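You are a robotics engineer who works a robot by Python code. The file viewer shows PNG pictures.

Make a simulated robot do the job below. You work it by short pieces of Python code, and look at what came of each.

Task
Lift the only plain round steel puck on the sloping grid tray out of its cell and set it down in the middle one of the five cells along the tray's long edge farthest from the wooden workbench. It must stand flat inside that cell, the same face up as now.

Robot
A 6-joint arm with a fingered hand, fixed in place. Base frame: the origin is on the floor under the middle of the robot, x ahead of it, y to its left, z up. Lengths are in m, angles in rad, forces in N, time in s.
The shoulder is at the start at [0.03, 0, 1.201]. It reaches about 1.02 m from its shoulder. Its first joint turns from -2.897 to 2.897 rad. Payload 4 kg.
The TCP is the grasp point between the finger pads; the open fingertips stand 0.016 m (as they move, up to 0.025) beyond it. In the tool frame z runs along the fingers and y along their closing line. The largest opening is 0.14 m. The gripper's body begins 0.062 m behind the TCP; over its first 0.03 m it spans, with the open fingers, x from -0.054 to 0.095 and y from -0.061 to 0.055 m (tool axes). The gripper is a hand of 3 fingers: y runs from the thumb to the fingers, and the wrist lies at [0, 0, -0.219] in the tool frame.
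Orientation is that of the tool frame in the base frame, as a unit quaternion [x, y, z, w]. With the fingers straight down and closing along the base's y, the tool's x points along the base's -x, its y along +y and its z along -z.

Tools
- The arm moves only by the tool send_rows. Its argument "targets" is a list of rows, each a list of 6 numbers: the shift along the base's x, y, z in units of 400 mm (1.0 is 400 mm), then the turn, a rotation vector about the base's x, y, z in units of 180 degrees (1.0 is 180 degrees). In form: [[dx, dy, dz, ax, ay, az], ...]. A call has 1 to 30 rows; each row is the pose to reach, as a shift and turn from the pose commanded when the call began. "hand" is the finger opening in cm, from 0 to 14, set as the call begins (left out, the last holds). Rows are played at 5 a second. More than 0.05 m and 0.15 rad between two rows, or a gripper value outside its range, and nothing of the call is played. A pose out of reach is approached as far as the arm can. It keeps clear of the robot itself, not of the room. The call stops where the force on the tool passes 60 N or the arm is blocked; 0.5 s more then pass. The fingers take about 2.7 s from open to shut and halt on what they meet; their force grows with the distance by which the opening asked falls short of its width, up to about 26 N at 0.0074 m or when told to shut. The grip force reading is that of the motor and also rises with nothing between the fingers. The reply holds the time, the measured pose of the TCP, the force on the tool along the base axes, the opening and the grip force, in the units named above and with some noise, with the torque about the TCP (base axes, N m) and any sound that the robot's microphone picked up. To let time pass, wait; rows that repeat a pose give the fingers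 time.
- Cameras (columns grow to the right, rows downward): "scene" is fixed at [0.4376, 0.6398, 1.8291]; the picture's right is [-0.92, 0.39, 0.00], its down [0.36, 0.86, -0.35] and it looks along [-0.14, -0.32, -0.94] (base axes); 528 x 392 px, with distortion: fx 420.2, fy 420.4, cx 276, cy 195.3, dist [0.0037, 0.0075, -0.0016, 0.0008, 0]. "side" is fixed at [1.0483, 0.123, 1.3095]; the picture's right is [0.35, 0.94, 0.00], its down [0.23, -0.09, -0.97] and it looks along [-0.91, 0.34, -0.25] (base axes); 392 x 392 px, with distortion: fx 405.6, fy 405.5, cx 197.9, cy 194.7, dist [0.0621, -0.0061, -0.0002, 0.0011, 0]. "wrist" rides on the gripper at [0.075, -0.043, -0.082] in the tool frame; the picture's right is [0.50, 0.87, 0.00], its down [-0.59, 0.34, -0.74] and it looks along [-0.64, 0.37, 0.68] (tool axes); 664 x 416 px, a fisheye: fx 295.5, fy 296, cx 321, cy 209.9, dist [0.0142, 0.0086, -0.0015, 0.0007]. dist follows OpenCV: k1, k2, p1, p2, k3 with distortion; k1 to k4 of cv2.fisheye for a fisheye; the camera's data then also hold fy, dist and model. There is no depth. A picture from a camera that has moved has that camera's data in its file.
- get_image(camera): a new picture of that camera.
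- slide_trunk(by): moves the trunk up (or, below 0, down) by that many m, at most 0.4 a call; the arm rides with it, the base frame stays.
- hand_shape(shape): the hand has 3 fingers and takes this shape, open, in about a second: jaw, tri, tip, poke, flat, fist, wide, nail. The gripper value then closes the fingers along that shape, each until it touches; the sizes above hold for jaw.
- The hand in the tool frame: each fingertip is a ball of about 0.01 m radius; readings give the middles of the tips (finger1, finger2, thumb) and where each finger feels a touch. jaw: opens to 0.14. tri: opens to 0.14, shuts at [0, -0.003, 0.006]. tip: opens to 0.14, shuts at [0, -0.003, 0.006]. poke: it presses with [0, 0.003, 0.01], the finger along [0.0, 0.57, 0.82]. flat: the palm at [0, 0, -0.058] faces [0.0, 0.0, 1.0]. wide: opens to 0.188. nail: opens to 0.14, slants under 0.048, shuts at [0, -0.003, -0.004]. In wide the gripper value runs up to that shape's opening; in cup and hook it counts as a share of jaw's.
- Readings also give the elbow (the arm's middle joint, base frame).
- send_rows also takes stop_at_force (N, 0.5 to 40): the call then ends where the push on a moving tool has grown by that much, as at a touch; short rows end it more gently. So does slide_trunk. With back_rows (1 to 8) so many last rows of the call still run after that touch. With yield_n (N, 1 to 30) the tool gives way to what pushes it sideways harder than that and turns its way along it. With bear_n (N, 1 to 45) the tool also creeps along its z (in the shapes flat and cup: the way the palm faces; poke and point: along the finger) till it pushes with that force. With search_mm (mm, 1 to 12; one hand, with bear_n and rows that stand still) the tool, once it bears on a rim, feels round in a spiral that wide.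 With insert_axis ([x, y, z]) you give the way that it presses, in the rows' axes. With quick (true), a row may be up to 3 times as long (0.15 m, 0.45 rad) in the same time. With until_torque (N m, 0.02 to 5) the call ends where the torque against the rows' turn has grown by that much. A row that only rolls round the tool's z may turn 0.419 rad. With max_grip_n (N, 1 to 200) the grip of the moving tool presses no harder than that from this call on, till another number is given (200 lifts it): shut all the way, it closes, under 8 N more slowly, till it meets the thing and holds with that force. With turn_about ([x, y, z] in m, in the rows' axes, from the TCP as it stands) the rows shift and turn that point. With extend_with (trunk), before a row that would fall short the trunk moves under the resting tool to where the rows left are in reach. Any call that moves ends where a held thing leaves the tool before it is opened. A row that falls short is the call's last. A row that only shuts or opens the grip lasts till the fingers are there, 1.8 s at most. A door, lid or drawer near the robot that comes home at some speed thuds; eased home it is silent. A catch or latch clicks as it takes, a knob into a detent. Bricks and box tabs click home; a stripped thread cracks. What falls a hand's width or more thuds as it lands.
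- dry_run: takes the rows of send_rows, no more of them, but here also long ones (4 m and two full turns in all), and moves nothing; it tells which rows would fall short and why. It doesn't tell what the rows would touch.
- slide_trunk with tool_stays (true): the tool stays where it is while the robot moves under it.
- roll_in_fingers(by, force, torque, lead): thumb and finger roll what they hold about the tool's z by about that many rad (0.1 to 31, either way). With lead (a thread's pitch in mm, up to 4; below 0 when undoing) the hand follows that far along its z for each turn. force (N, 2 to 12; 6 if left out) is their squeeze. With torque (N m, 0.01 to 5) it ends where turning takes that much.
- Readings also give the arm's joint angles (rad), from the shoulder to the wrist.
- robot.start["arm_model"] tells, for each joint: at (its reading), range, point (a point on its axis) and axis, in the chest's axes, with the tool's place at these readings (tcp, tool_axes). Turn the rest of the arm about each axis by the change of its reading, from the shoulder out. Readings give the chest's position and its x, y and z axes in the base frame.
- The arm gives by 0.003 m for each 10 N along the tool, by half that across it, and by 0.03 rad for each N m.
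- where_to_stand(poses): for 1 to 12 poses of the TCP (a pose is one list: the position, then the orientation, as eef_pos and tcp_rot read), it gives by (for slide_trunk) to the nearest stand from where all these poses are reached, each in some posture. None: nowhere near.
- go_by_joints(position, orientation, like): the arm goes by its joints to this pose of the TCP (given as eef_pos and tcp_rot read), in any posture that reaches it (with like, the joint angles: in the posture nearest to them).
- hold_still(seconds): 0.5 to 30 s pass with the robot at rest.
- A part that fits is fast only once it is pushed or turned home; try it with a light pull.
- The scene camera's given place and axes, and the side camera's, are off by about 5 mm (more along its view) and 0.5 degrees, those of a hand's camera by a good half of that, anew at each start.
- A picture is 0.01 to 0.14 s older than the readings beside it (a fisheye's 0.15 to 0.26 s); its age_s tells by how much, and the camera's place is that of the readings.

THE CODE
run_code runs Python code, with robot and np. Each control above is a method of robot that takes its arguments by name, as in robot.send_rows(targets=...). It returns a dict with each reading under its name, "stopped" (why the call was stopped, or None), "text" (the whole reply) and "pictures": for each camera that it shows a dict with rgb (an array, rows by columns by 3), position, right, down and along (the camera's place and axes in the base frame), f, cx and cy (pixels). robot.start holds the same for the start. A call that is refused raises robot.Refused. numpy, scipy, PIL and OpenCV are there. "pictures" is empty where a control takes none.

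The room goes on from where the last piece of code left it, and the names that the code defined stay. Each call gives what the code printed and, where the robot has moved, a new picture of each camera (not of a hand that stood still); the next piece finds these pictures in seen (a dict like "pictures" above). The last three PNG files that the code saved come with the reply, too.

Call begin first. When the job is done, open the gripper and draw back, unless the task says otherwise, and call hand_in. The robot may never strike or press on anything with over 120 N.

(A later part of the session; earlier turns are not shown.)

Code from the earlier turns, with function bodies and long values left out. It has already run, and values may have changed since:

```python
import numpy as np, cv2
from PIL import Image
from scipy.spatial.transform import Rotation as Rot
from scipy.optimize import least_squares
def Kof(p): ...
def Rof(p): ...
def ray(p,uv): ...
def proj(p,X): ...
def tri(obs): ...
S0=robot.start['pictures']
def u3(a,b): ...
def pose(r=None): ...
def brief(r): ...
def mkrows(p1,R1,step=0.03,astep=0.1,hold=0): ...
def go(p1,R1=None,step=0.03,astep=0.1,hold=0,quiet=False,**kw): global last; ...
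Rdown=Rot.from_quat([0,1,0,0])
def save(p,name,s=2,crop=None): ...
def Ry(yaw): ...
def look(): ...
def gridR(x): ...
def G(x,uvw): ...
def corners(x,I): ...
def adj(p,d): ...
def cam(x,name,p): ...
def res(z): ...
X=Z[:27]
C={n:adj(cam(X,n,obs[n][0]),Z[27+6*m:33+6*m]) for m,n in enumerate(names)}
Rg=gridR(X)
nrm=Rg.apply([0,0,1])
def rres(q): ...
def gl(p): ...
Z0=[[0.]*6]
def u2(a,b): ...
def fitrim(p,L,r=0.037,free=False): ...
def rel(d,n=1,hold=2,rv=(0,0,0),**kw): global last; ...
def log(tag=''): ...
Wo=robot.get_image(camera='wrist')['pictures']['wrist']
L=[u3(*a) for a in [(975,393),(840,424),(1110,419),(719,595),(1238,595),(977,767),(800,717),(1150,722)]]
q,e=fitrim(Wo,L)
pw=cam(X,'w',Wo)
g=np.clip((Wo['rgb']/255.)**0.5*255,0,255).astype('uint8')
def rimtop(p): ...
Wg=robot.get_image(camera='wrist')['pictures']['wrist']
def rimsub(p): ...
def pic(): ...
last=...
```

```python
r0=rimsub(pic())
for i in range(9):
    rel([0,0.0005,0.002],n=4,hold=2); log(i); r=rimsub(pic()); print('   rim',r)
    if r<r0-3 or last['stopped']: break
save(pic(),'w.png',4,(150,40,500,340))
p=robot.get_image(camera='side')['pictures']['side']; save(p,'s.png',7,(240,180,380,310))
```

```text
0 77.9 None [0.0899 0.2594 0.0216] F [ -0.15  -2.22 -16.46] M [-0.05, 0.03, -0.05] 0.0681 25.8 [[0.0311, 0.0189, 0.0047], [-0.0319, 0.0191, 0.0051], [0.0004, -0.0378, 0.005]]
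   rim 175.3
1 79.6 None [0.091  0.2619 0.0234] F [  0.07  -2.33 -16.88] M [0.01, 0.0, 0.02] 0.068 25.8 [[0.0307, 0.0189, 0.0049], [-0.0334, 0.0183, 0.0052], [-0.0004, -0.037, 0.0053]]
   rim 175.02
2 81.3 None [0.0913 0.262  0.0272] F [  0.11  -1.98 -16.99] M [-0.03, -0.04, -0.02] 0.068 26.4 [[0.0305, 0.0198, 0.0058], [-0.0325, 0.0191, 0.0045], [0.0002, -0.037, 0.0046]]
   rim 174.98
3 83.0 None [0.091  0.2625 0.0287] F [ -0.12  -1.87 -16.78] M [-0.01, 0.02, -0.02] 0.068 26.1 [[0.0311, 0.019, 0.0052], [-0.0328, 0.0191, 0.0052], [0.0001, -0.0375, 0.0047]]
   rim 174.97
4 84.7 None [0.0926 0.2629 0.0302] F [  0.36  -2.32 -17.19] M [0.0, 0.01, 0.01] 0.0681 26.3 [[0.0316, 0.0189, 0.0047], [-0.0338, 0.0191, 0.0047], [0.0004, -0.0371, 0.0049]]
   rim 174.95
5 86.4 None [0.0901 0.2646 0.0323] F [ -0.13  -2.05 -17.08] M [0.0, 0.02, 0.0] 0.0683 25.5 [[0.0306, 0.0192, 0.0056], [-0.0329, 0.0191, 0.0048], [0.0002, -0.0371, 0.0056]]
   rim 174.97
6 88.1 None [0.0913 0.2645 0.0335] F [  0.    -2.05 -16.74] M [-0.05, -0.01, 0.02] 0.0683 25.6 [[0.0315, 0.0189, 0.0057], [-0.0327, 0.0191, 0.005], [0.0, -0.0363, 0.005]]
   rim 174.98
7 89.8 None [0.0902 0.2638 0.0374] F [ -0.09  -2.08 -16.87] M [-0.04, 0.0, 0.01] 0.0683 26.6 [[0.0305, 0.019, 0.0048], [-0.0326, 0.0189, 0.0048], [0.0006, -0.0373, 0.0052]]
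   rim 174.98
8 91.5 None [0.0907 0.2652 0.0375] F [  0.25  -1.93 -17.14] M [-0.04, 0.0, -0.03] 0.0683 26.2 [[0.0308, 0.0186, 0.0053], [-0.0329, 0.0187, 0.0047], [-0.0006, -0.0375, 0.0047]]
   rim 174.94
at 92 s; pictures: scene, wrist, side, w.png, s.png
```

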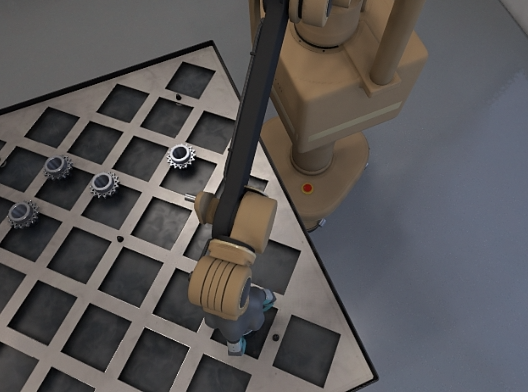

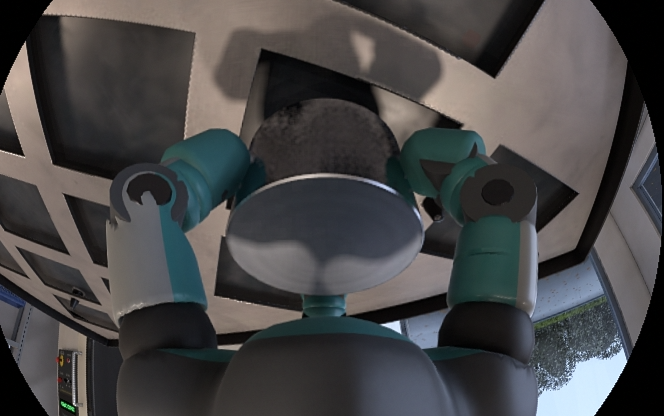

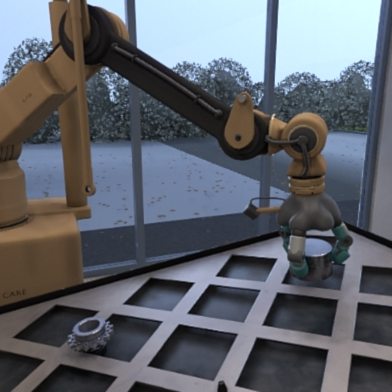

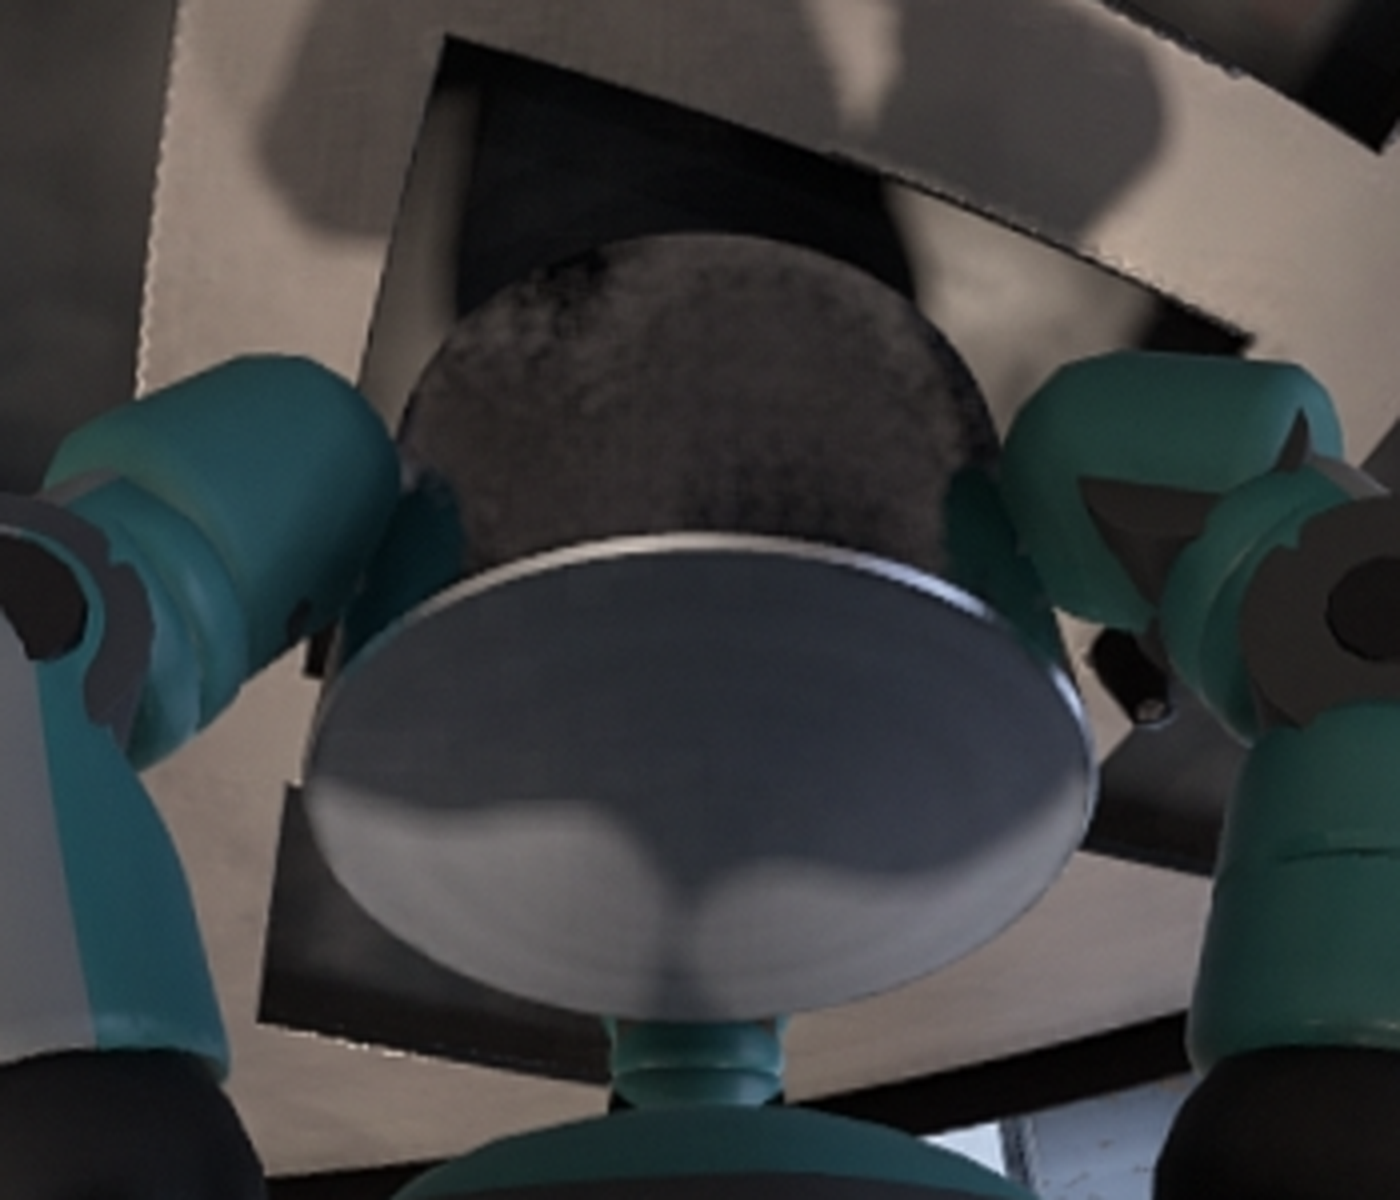

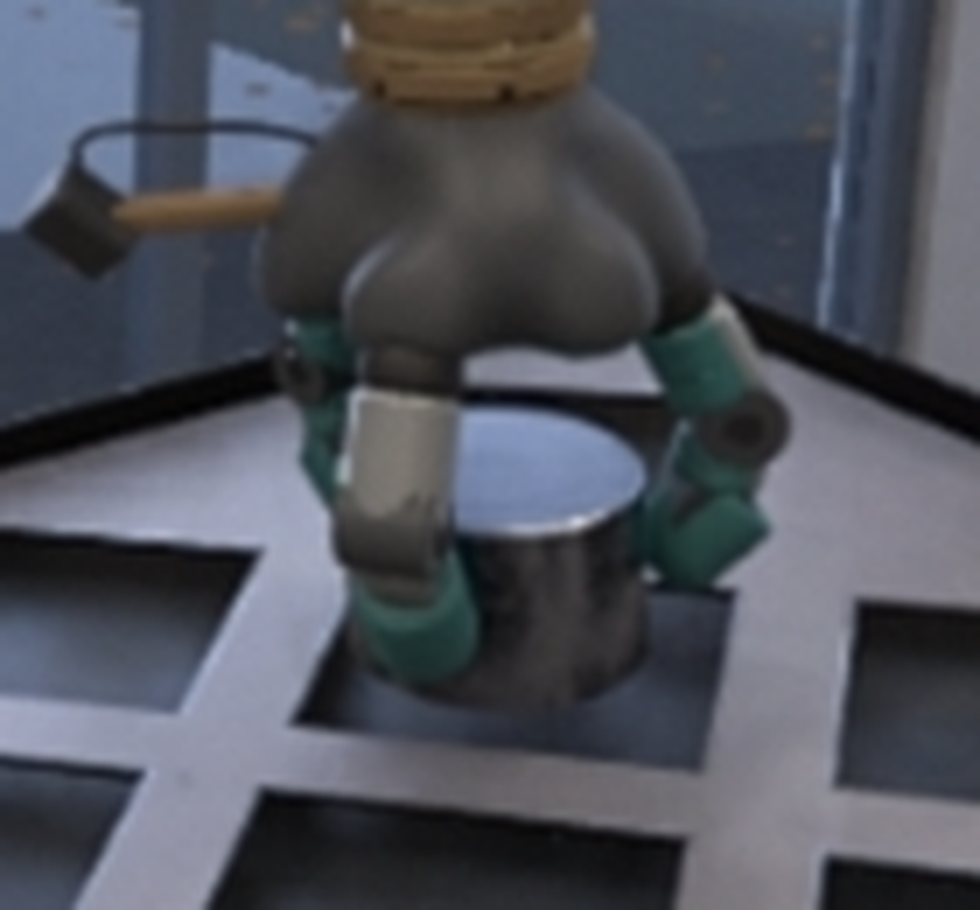

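```python
gpos,e=tri([(C['sc'],u3(538,455)),(C['sd'],u3(267,975)),(C['V1'],u3(742,10))]); print('gear',gl(gpos),e)
def smooth(d,n=26,hold=2,rv=(0,0,0),**kw):
    global last
    D=Rg.apply(np.array(d,float)); rv=np.array(rv,float)
    S=[(1-np.cos(np.pi*i/n))/2 for i in range(1,n+1)]
    rows=[[float(x) for x in np.r_[D*s/0.4,rv*s/np.pi]] for s in S]; rows+=[rows[-1]]*hold
    last=robot.send_rows(targets=rows,**kw); return last
smooth([0,0,0.008],n=18); log('up'); r=rimsub(pic()); print('   rim',r)
tgt=np.array([0.0,-0.006,0.0465])
for k in range(2):
    if r<r0-3 or last['stopped']: break
    d=(tgt-gl(last['eef_pos']))/(5-k); d[2]=np.clip(tgt[2]-gl(last['eef_pos'])[2],-.001,.002)
    smooth(d); log(k); r=rimsub(pic()); print('   rim',r)
```

```text
gear [ 0.0897 -0.134   0.0334] [array([0.7, 0.4]), array([-0.1,  0.1]), array([-0.7,  0.8])]
up 96.0 None [0.0915 0.2653 0.0453] F [  0.02  -1.94 -16.75] M [-0.03, -0.02, 0.01] 0.0684 25.9 [[0.0321, 0.0188, 0.0044], [-0.0326, 0.0191, 0.0045], [0.0005, -0.0371, 0.0049]]
   rim 175.46
0 102.5 None [0.0707 0.2098 0.0532] F [ -0.15  -2.26 -17.01] M [-0.03, 0.05, 0.01] 0.0682 25.6 [[0.0314, 0.0189, 0.0043], [-0.0325, 0.0198, 0.0045], [0.0002, -0.0365, 0.0054]]
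   rim 175.36
1 108.5 None [0.0534 0.1567 0.0521] F [  0.01  -2.   -16.63] M [-0.05, -0.02, 0.0] 0.0681 25.5 [[0.0313, 0.0186, 0.005], [-0.0326, 0.0189, 0.0054], [0.0007, -0.0375, 0.0054]]
   rim 175.22
at 108 s; pictures: scene, wrist, side
```

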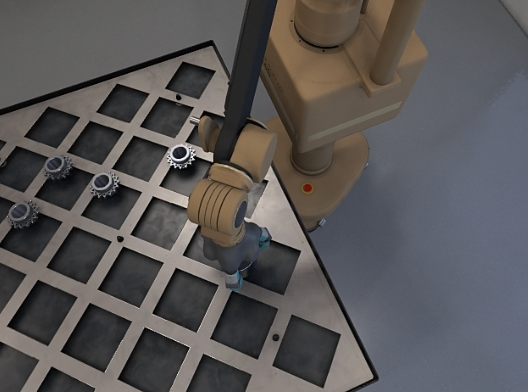

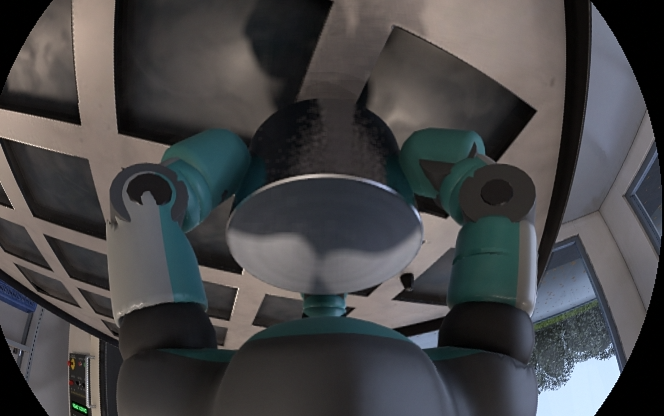

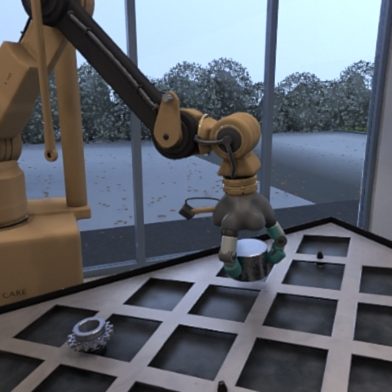

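```python
tgt=np.array([0.0,-0.005,0.050])
for k in range(2,5):
    if r<r0-3 or last['stopped']: break
    d=(tgt-gl(last['eef_pos']))/(5-k); d[2]=np.clip(tgt[2]-gl(last['eef_pos'])[2],-.001,.002)
    smooth(d); log(k); r=rimsub(pic()); print('   rim',r)
print(last['tcp_rot'],(Rot.from_quat(last['tcp_rot'])*Ry(35).inv()).as_rotvec())
Wt=pic(); save(Wt,'w.png',3)
p=robot.get_image(camera='side')['pictures']['side']; save(p,'s.png',6,(50,190,240,370))
```

```text
2 114.6 None [0.0358 0.1029 0.0516] F [ -0.13  -1.9  -17.04] M [-0.04, 0.01, -0.01] 0.0683 25.7 [[0.0312, 0.0188, 0.0048], [-0.0326, 0.0187, 0.0051], [-0.0001, -0.0371, 0.0053]]
   rim 175.47
3 120.7 None [0.0191 0.0477 0.0517] F [  0.05  -1.86 -16.86] M [-0.05, 0.0, -0.01] 0.0678 26.1 [[0.0313, 0.019, 0.0056], [-0.0332, 0.0189, 0.0061], [0.0, -0.0368, 0.0052]]
   rim 175.28
4 127.5 None [-0.0003 -0.0046  0.0496] F [ -0.13  -2.13 -16.94] M [-0.04, 0.03, -0.03] 0.0679 26.0 [[0.0311, 0.0192, 0.0054], [-0.033, 0.019, 0.0054], [-0.0009, -0.0369, 0.0052]]
   rim 175.03
[-0.3, 0.952, 0.059, 0.015] [0.0001 0.0069 0.0001]
at 128 s; pictures: scene, wrist, side, w.png, s.png
```

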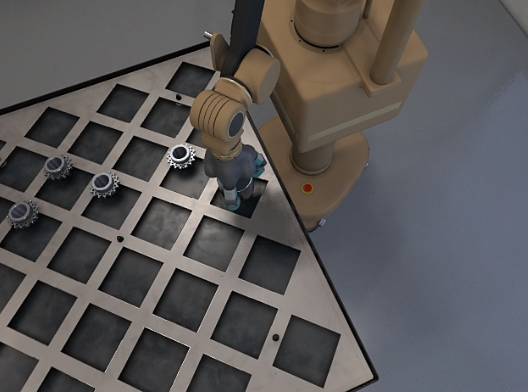

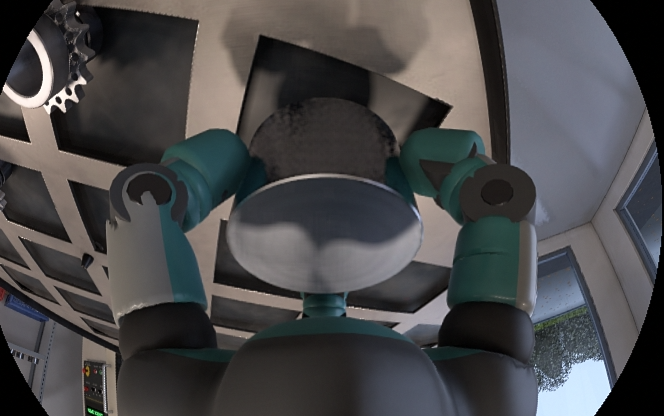

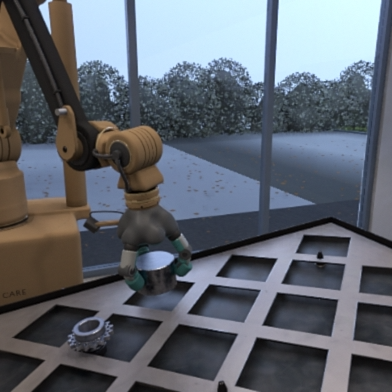

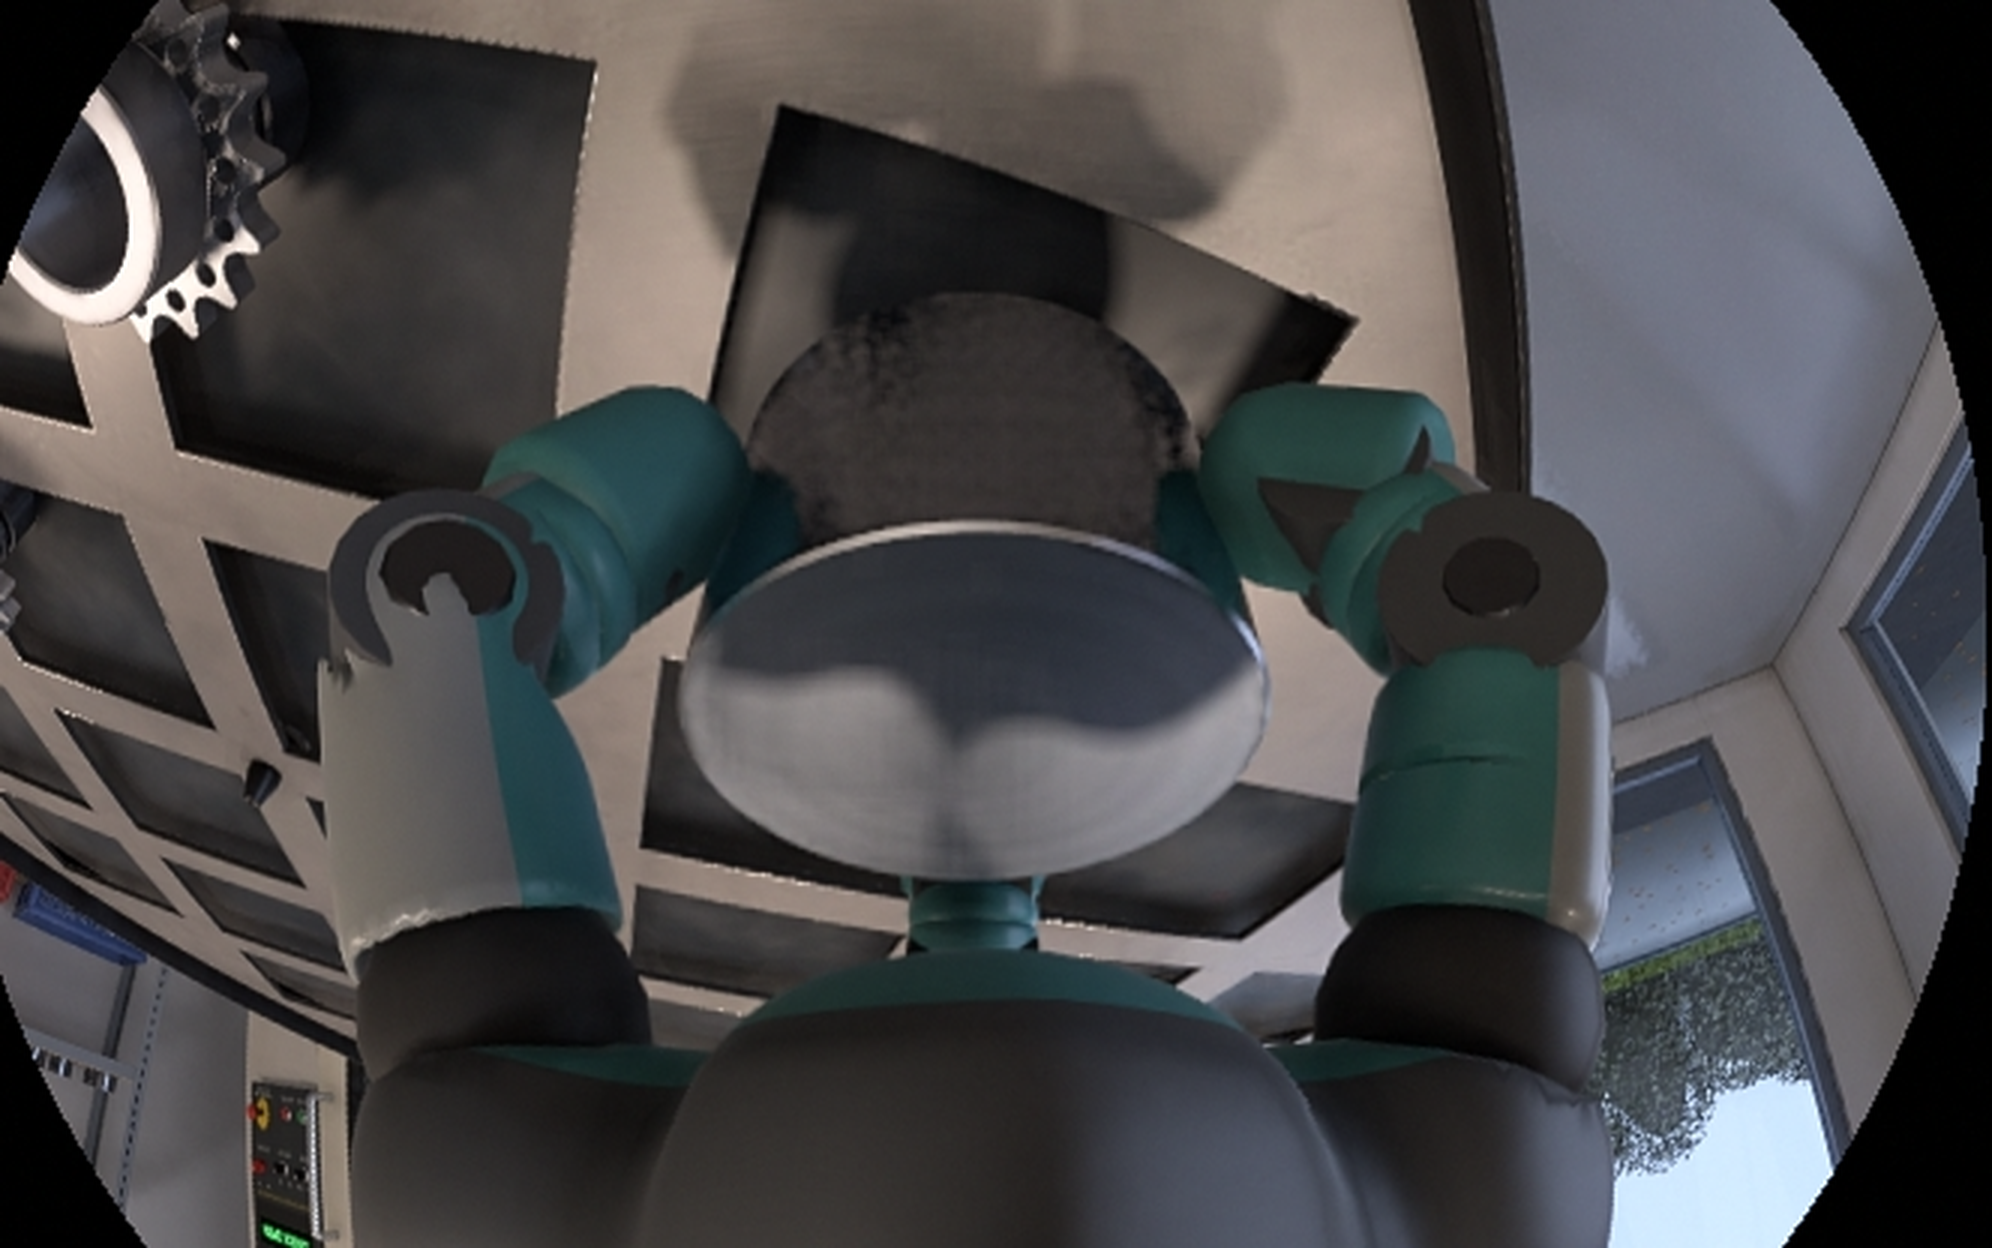

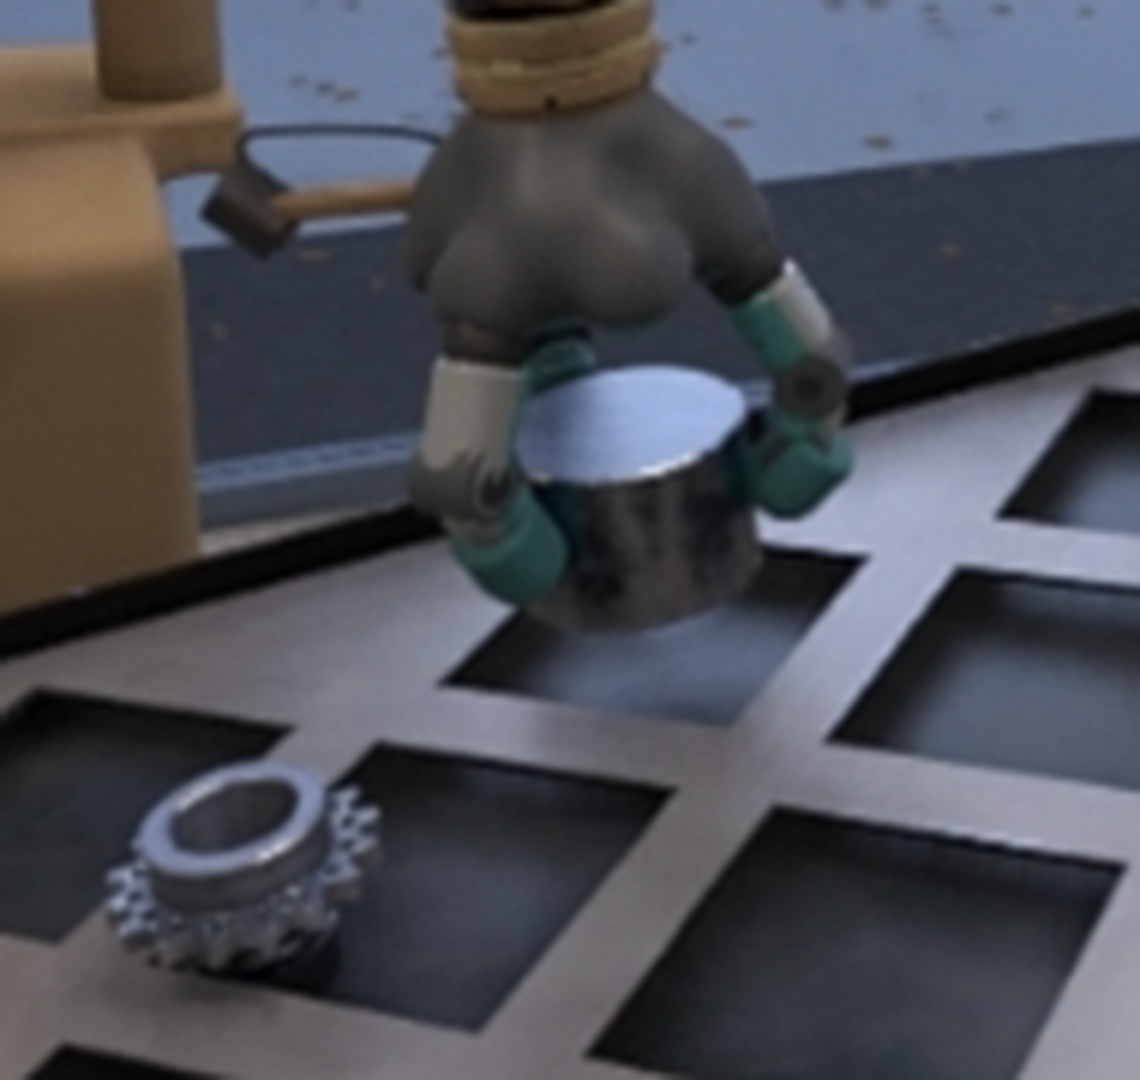

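```python
pw=cam(X,'w',Wt)
for c,o in [((0,-X[8]),(780,103)),((-X[8],0),(1360,320))]:
    d=ray(pw,u3(*o)); t=((X[:3]-pw['position'])@nrm)/(d@nrm); print(c,gl(pw['position']+t*d))
L=[u3(*a) for a in [(975,519),(820,545),(1130,545),(679,700),(1272,700),(977,881),(770,822),(1180,825)]]
print(fitrim(Wt,L,free=True))
smooth([0,0,-0.012],n=18); log('a')
if Rg.inv().apply(last['mean force'])[2]<-14:
    g=gl(last['eef_pos']); smooth([-g[0],-0.005-g[1],0.026-g[2]],n=20); log('b'); print(rimsub(pic()))
```

```text
(0, np.float64(-0.06997080048744271)) [ 0.0001 -0.0723 -0.    ]
(np.float64(-0.06997080048744271), 0) [-0.0715 -0.0016  0.    ]
(array([-0.023 , -0.0567,  0.1452,  0.3543, -0.104 ]), array([0., 0., 0., 0., 0., 0., 0., 0.]))
a 132.0 None [-0.0005 -0.0038  0.0375] F [  0.34  -1.83 -16.97] M [0.0, 0.0, -0.03] 0.0679 25.7 [[0.0307, 0.0194, 0.0049], [-0.033, 0.0193, 0.0059], [0.0001, -0.0374, 0.005]]
b 136.6 None [ 0.0002 -0.0052  0.0263] F [  0.09  -1.83 -17.02] M [-0.05, 0.02, 0.0] 0.0679 26.2 [[0.0313, 0.0184, 0.0058], [-0.0331, 0.019, 0.005], [0.0005, -0.0371, 0.0049]]
175.09
at 137 s; pictures: scene, wrist, side
```

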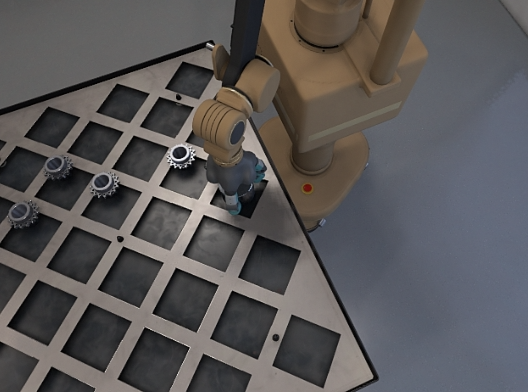

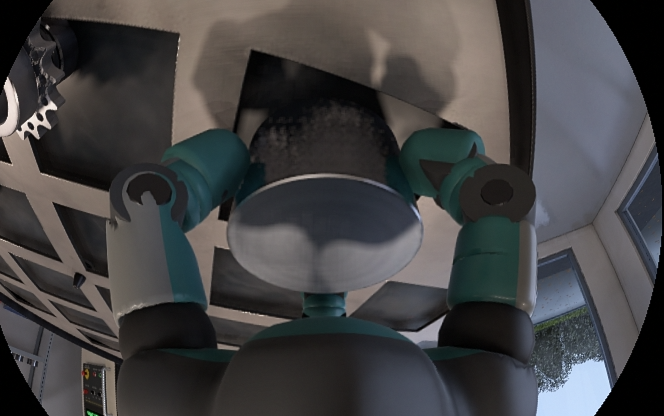

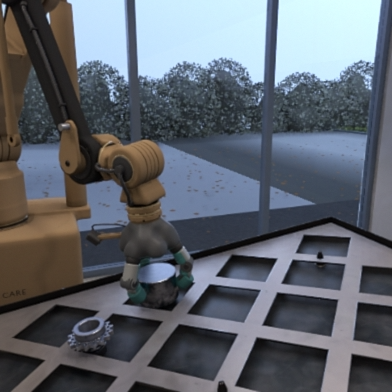

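```python
for i in range(16):
    rel([0,0,-0.0015],n=3,hold=3); log(i)
    fn=Rg.inv().apply(last['mean force'])[2]
    if fn>-1.0 or last['stopped']: break
print(rimsub(pic()))
```

```text
0 137.9 None [-0.0009 -0.0054  0.0243] F [ -0.19  -2.16 -16.89] M [-0.06, 0.01, 0.0] 0.0679 25.8 [[0.0312, 0.0201, 0.0051], [-0.0334, 0.0194, 0.0052], [-0.0002, -0.0367, 0.0051]]
1 139.2 None [-0.0009 -0.0055  0.0224] F [ -0.1   -2.2  -17.25] M [-0.04, 0.03, -0.01] 0.0679 25.8 [[0.0308, 0.0196, 0.0048], [-0.0333, 0.019, 0.0047], [0.0005, -0.0368, 0.0051]]
2 140.5 None [-0.0002 -0.0056  0.0206] F [  0.08  -1.86 -16.71] M [-0.05, 0.0, -0.01] 0.0679 25.7 [[0.0314, 0.0179, 0.0044], [-0.0331, 0.0191, 0.0049], [0.0006, -0.0371, 0.0048]]
3 141.8 None [ 0.0012 -0.0058  0.0205] F [  0.4   -1.79 -16.69] M [-0.01, 0.03, -0.03] 0.0679 25.9 [[0.0308, 0.0196, 0.0046], [-0.0325, 0.0192, 0.0053], [0.0, -0.0367, 0.005]]
4 143.1 None [-0.001  -0.0068  0.0191] F [ -0.05  -2.26 -16.93] M [-0.01, 0.02, 0.02] 0.0679 25.7 [[0.0304, 0.0191, 0.0049], [-0.0337, 0.0188, 0.0054], [-0.0002, -0.037, 0.0048]]
5 144.4 None [-0.0017 -0.0066  0.0169] F [ -0.62  -1.9  -15.32] M [0.0, 0.0, -0.03] 0.0679 25.6 [[0.0307, 0.0195, 0.0051], [-0.0336, 0.018, 0.0044], [-0.0002, -0.0379, 0.0055]]
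6 145.7 None [-0.0012 -0.0064  0.0164] F [ -0.75  -3.05 -12.27] M [0.05, -0.08, 0.04] 0.0679 26.3 [[0.0309, 0.0187, 0.0057], [-0.0329, 0.0193, 0.0048], [0.0001, -0.0367, 0.0045]]
7 147.0 None [-0.0004 -0.0062  0.0163] F [ 2.05 -2.95 -8.18] M [0.07, -0.06, -0.02] 0.068 26.2 [[0.0308, 0.0193, 0.005], [-0.033, 0.0189, 0.0046], [0.0006, -0.037, 0.0046]]
8 148.3 None [-0.0004 -0.0061  0.0161] F [ 1.91 -2.35 -2.11] M [0.05, -0.1, -0.04] 0.068 26.2 [[0.031, 0.019, 0.0049], [-0.0329, 0.019, 0.0044], [0.0001, -0.037, 0.0049]]
9 149.6 None [-0.0005 -0.0062  0.0159] F [3.46 0.23 0.52] M [0.04, -0.12, -0.04] 0.0678 26.3 [[0.0305, 0.0189, 0.0047], [-0.0332, 0.0187, 0.0047], [0.0003, -0.0369, 0.0053]]
176.12
at 150 s; pictures: scene, wrist, side
```

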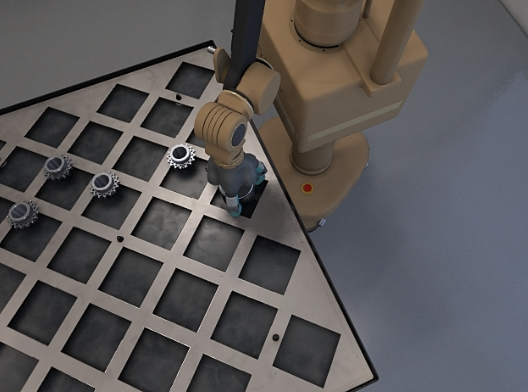

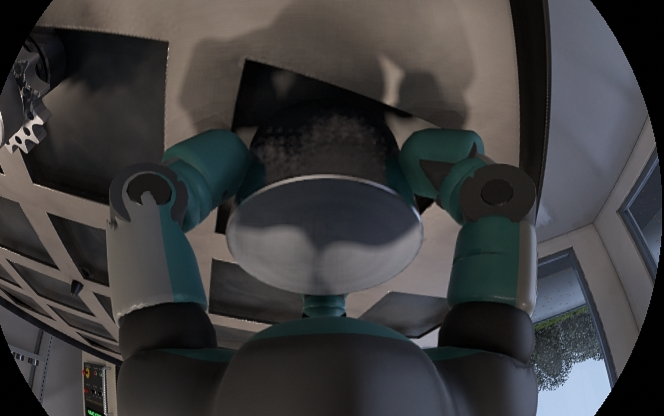

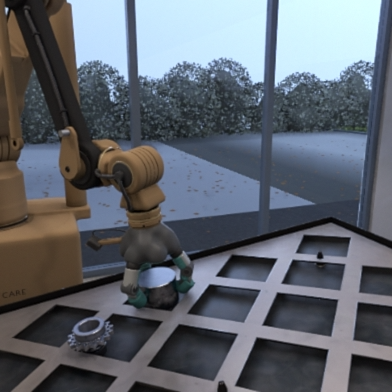

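```python
last=robot.send_rows(targets=Z0*4,hand=9.2); log('open')
if not last.get('touch'):
    rel([0,0,0.04],n=8,hold=1); log('up')
    rel([0,0,0.04],n=4,hold=2); log('up')
    Wf=pic(); save(Wf,'w.png',3)
print(last['text'])
```

```text
open 153.0 None [-0.0004 -0.0064  0.0165] F [ 0.41 -0.23 -1.02] M [0.01, -0.02, 0.0] 0.0928 0.1 []
up 154.9 None [-0.0001 -0.006   0.0508] F [-0.5   0.04 -0.51] M [0.0, -0.02, 0.01] 0.0928 0.1 []
up 156.2 None [-0.0001 -0.0046  0.0892] F [-0.25 -0.59  0.36] M [0.0, 0.0, 0.01] 0.0928 0.1 []
time: 156.2
eef_pos: [0.3778, 0.2846, 1.0396]
tcp_rot: [-0.3, 0.952, 0.06, 0.019]
force: [-0.1, -0.2, 0.8]
mean force: [-0.25, -0.63, 0.29]
moment: [0.0, 0.0, 0.01]
opening: 0.0928
gripper_force: 0.1
shape: jaw
fingertips: [[0.049, 0.0276, 0.0056], [-0.049, 0.0281, 0.0064], [-0.0002, -0.058, 0.0063]]
joint angles: [-0.637, 0.4, 0.0, 2.541, 0.101, 1.496, -1.546]
elbow: [0.1448, 0.0838, 1.5351]
joints allow a turn about the tool's z of: [4.538, -1.396]
trunk travel left (down, up): [-0.2, 0.39]
chest position: [0.0001, -0.0002, 1.2007]
chest axes: [[1.0, 0.0, -0.0003], [0.0, 1.0, -0.0003], [0.0003, 0.0003, 1.0]]
at 156 s; pictures: scene, wrist, side, w.png
```

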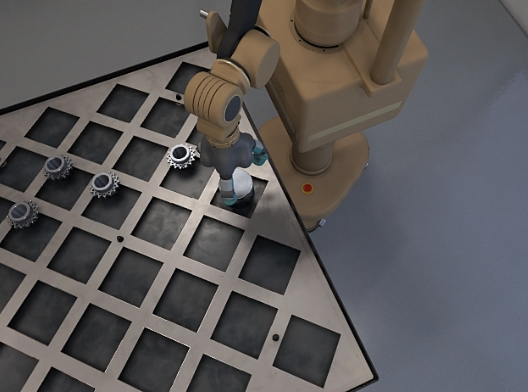

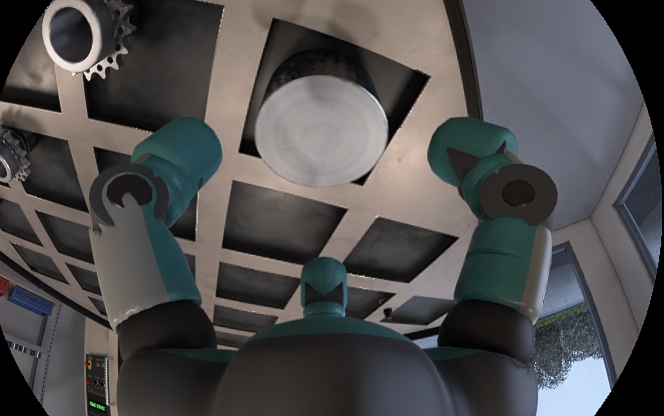

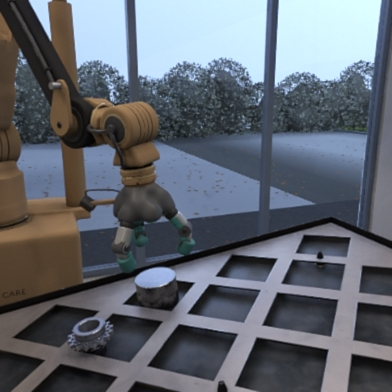

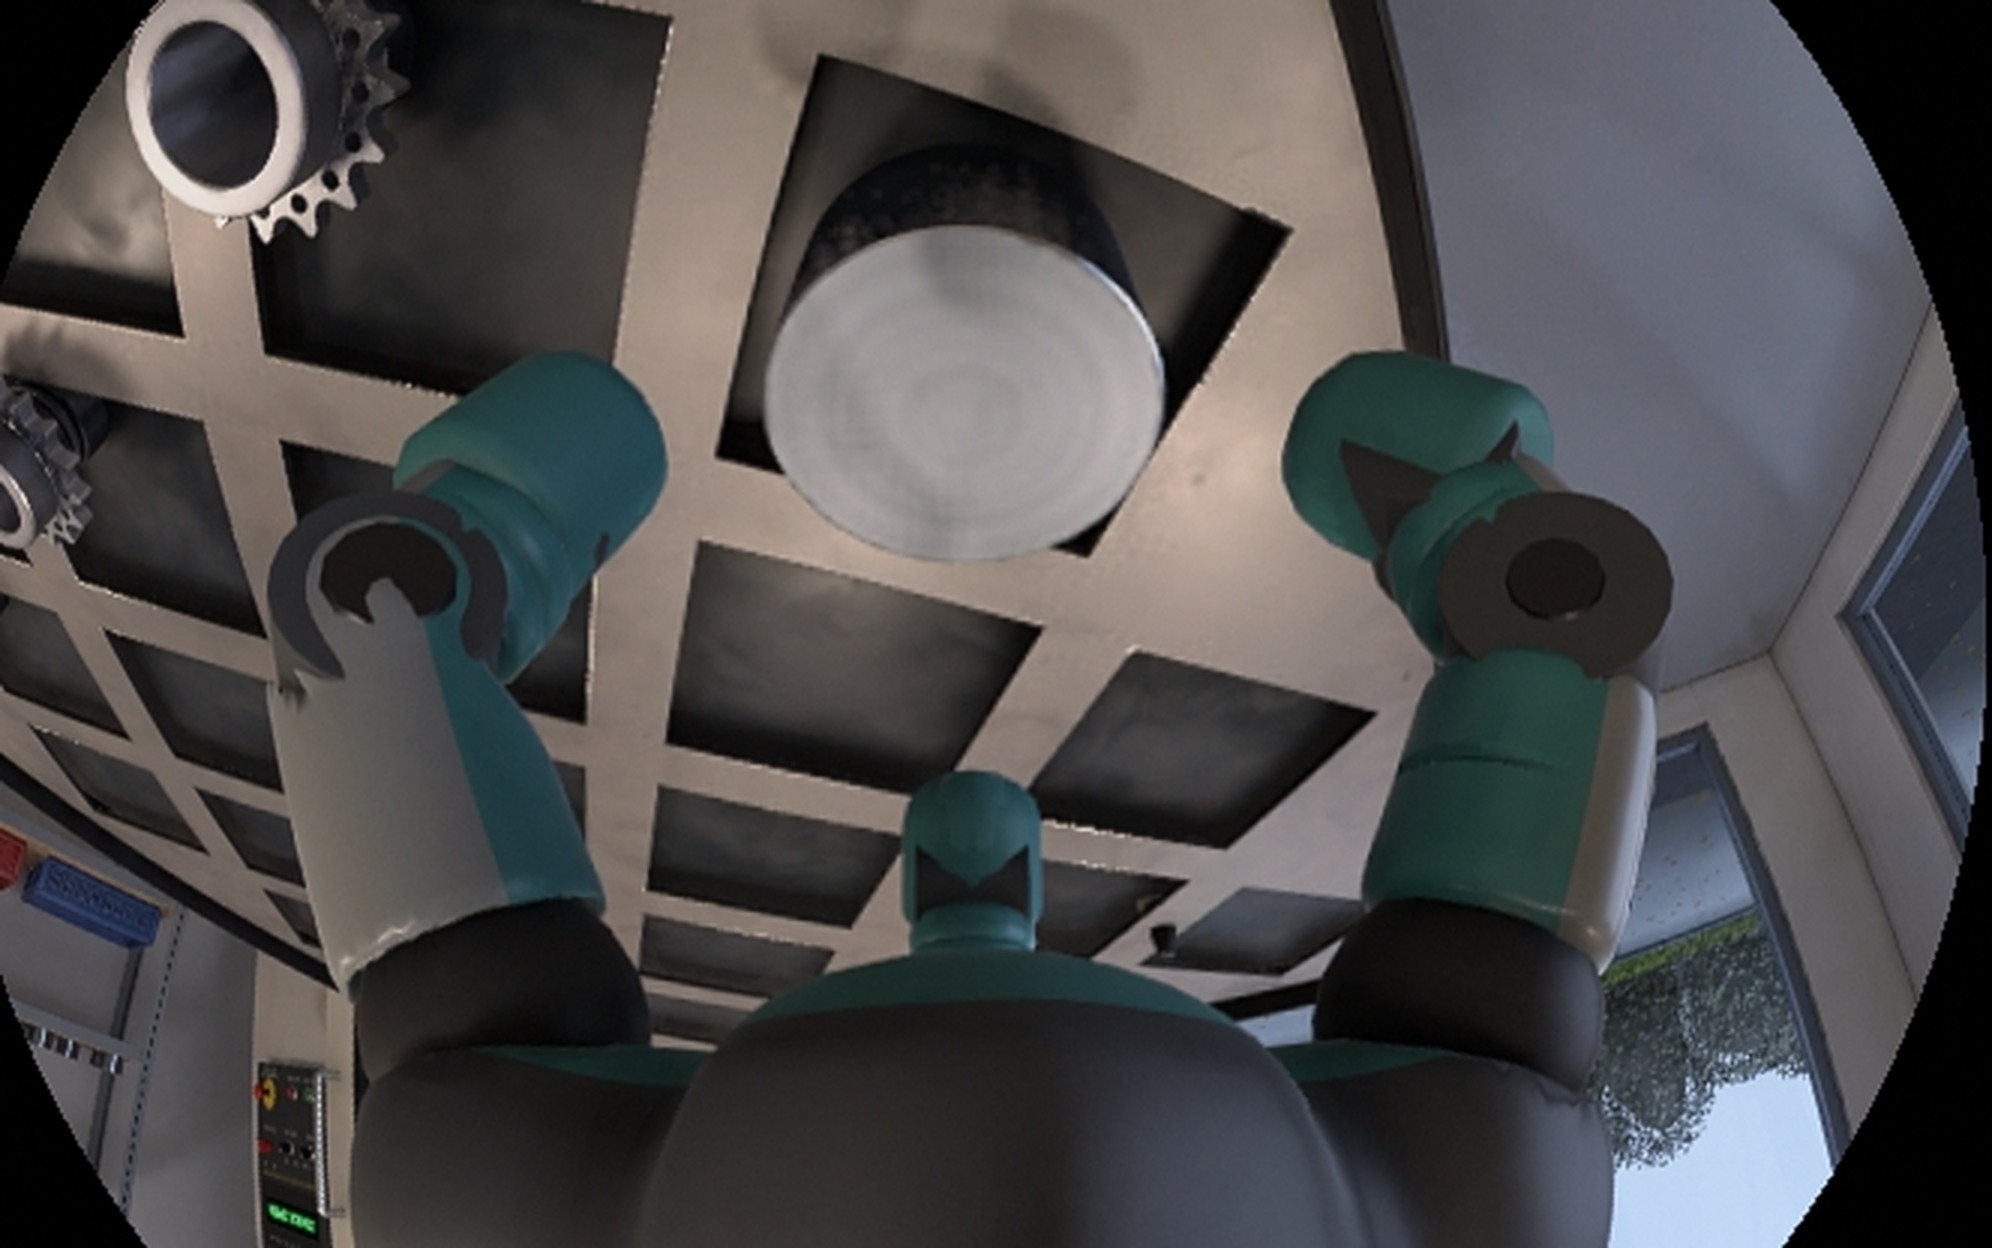

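```python
go([0.36,0.28,1.19],None,hold=1)
go([0.21,0.28,1.21],Rdown,hold=2,hand=14)
last=robot.hold_still(seconds=4)
Fs=robot.get_image(camera='scene')['pictures']['scene']; Fd=robot.get_image(camera='side')['pictures']['side']
save(Fs,'sc.png',3); save(Fd,'sd.png',3)
dif=np.abs(Fs['rgb'].astype(int)-S0['scene']['rgb']).max(2); Image.fromarray(np.clip(dif*3,0,255).astype('uint8')).resize((1056,784)).save('d.png')
pw=cam(X,'w',Wf); d=ray(pw,[u3(*a) for a in [(965,224),(825,272),(1105,270),(765,397),(1166,397),(965,561),(825,518),(1105,518)]])
def f(q):
    c=G(X,q[:3]); n=Rot.from_rotvec([q[3],q[4],0]).apply(nrm); t=((c-pw['position'])@n)/(d@n)
    return (np.linalg.norm(pw['position']+d*t[:,None]-c,axis=1)-0.037)*1000
s=least_squares(f,[0,-0.005,0.034,0,0]); print(s.x,s.fun.round(1))
print('expected top centre in 3x pictures',(proj(C['sc'],G(X,s.x[:3]))+.5)*3-.5,(proj(C['sd'],G(X,s.x[:3]))+.5)*3-.5)
```

```text
{'stopped': None, 'time': 158.0, 'eef_pos': [0.3603, 0.2812, 1.1919], 'tcp_rot': [-0.3, 0.952, 0.06, 0.019], 'force': [0.6, 0.4, -0.2], 'moment': [-0.06, 0.02, -0.01], 'opening': 0.0928, 'gripper_force': 0.1}
{'stopped': None, 'time': 159.9, 'eef_pos': [0.2105, 0.2786, 1.2091], 'tcp_rot': [-0.002, 1.0, 0.0, 0.001], 'force': [0.0, -0.5, -0.4], 'moment': [-0.04, -0.01, 0.01], 'opening': 0.1392, 'gripper_force': 0.1}
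[ 0.0004 -0.0048  0.0361  0.0018 -0.0059] [-0.   0.1  0.1 -0.3 -0.3 -0.5  0.4  0.4]
expected top centre in 3x pictures [708.3156 548.3019] [465.7992 828.825 ]
at 164 s; pictures: scene, wrist, side, sc.png, sd.png, d.png
```

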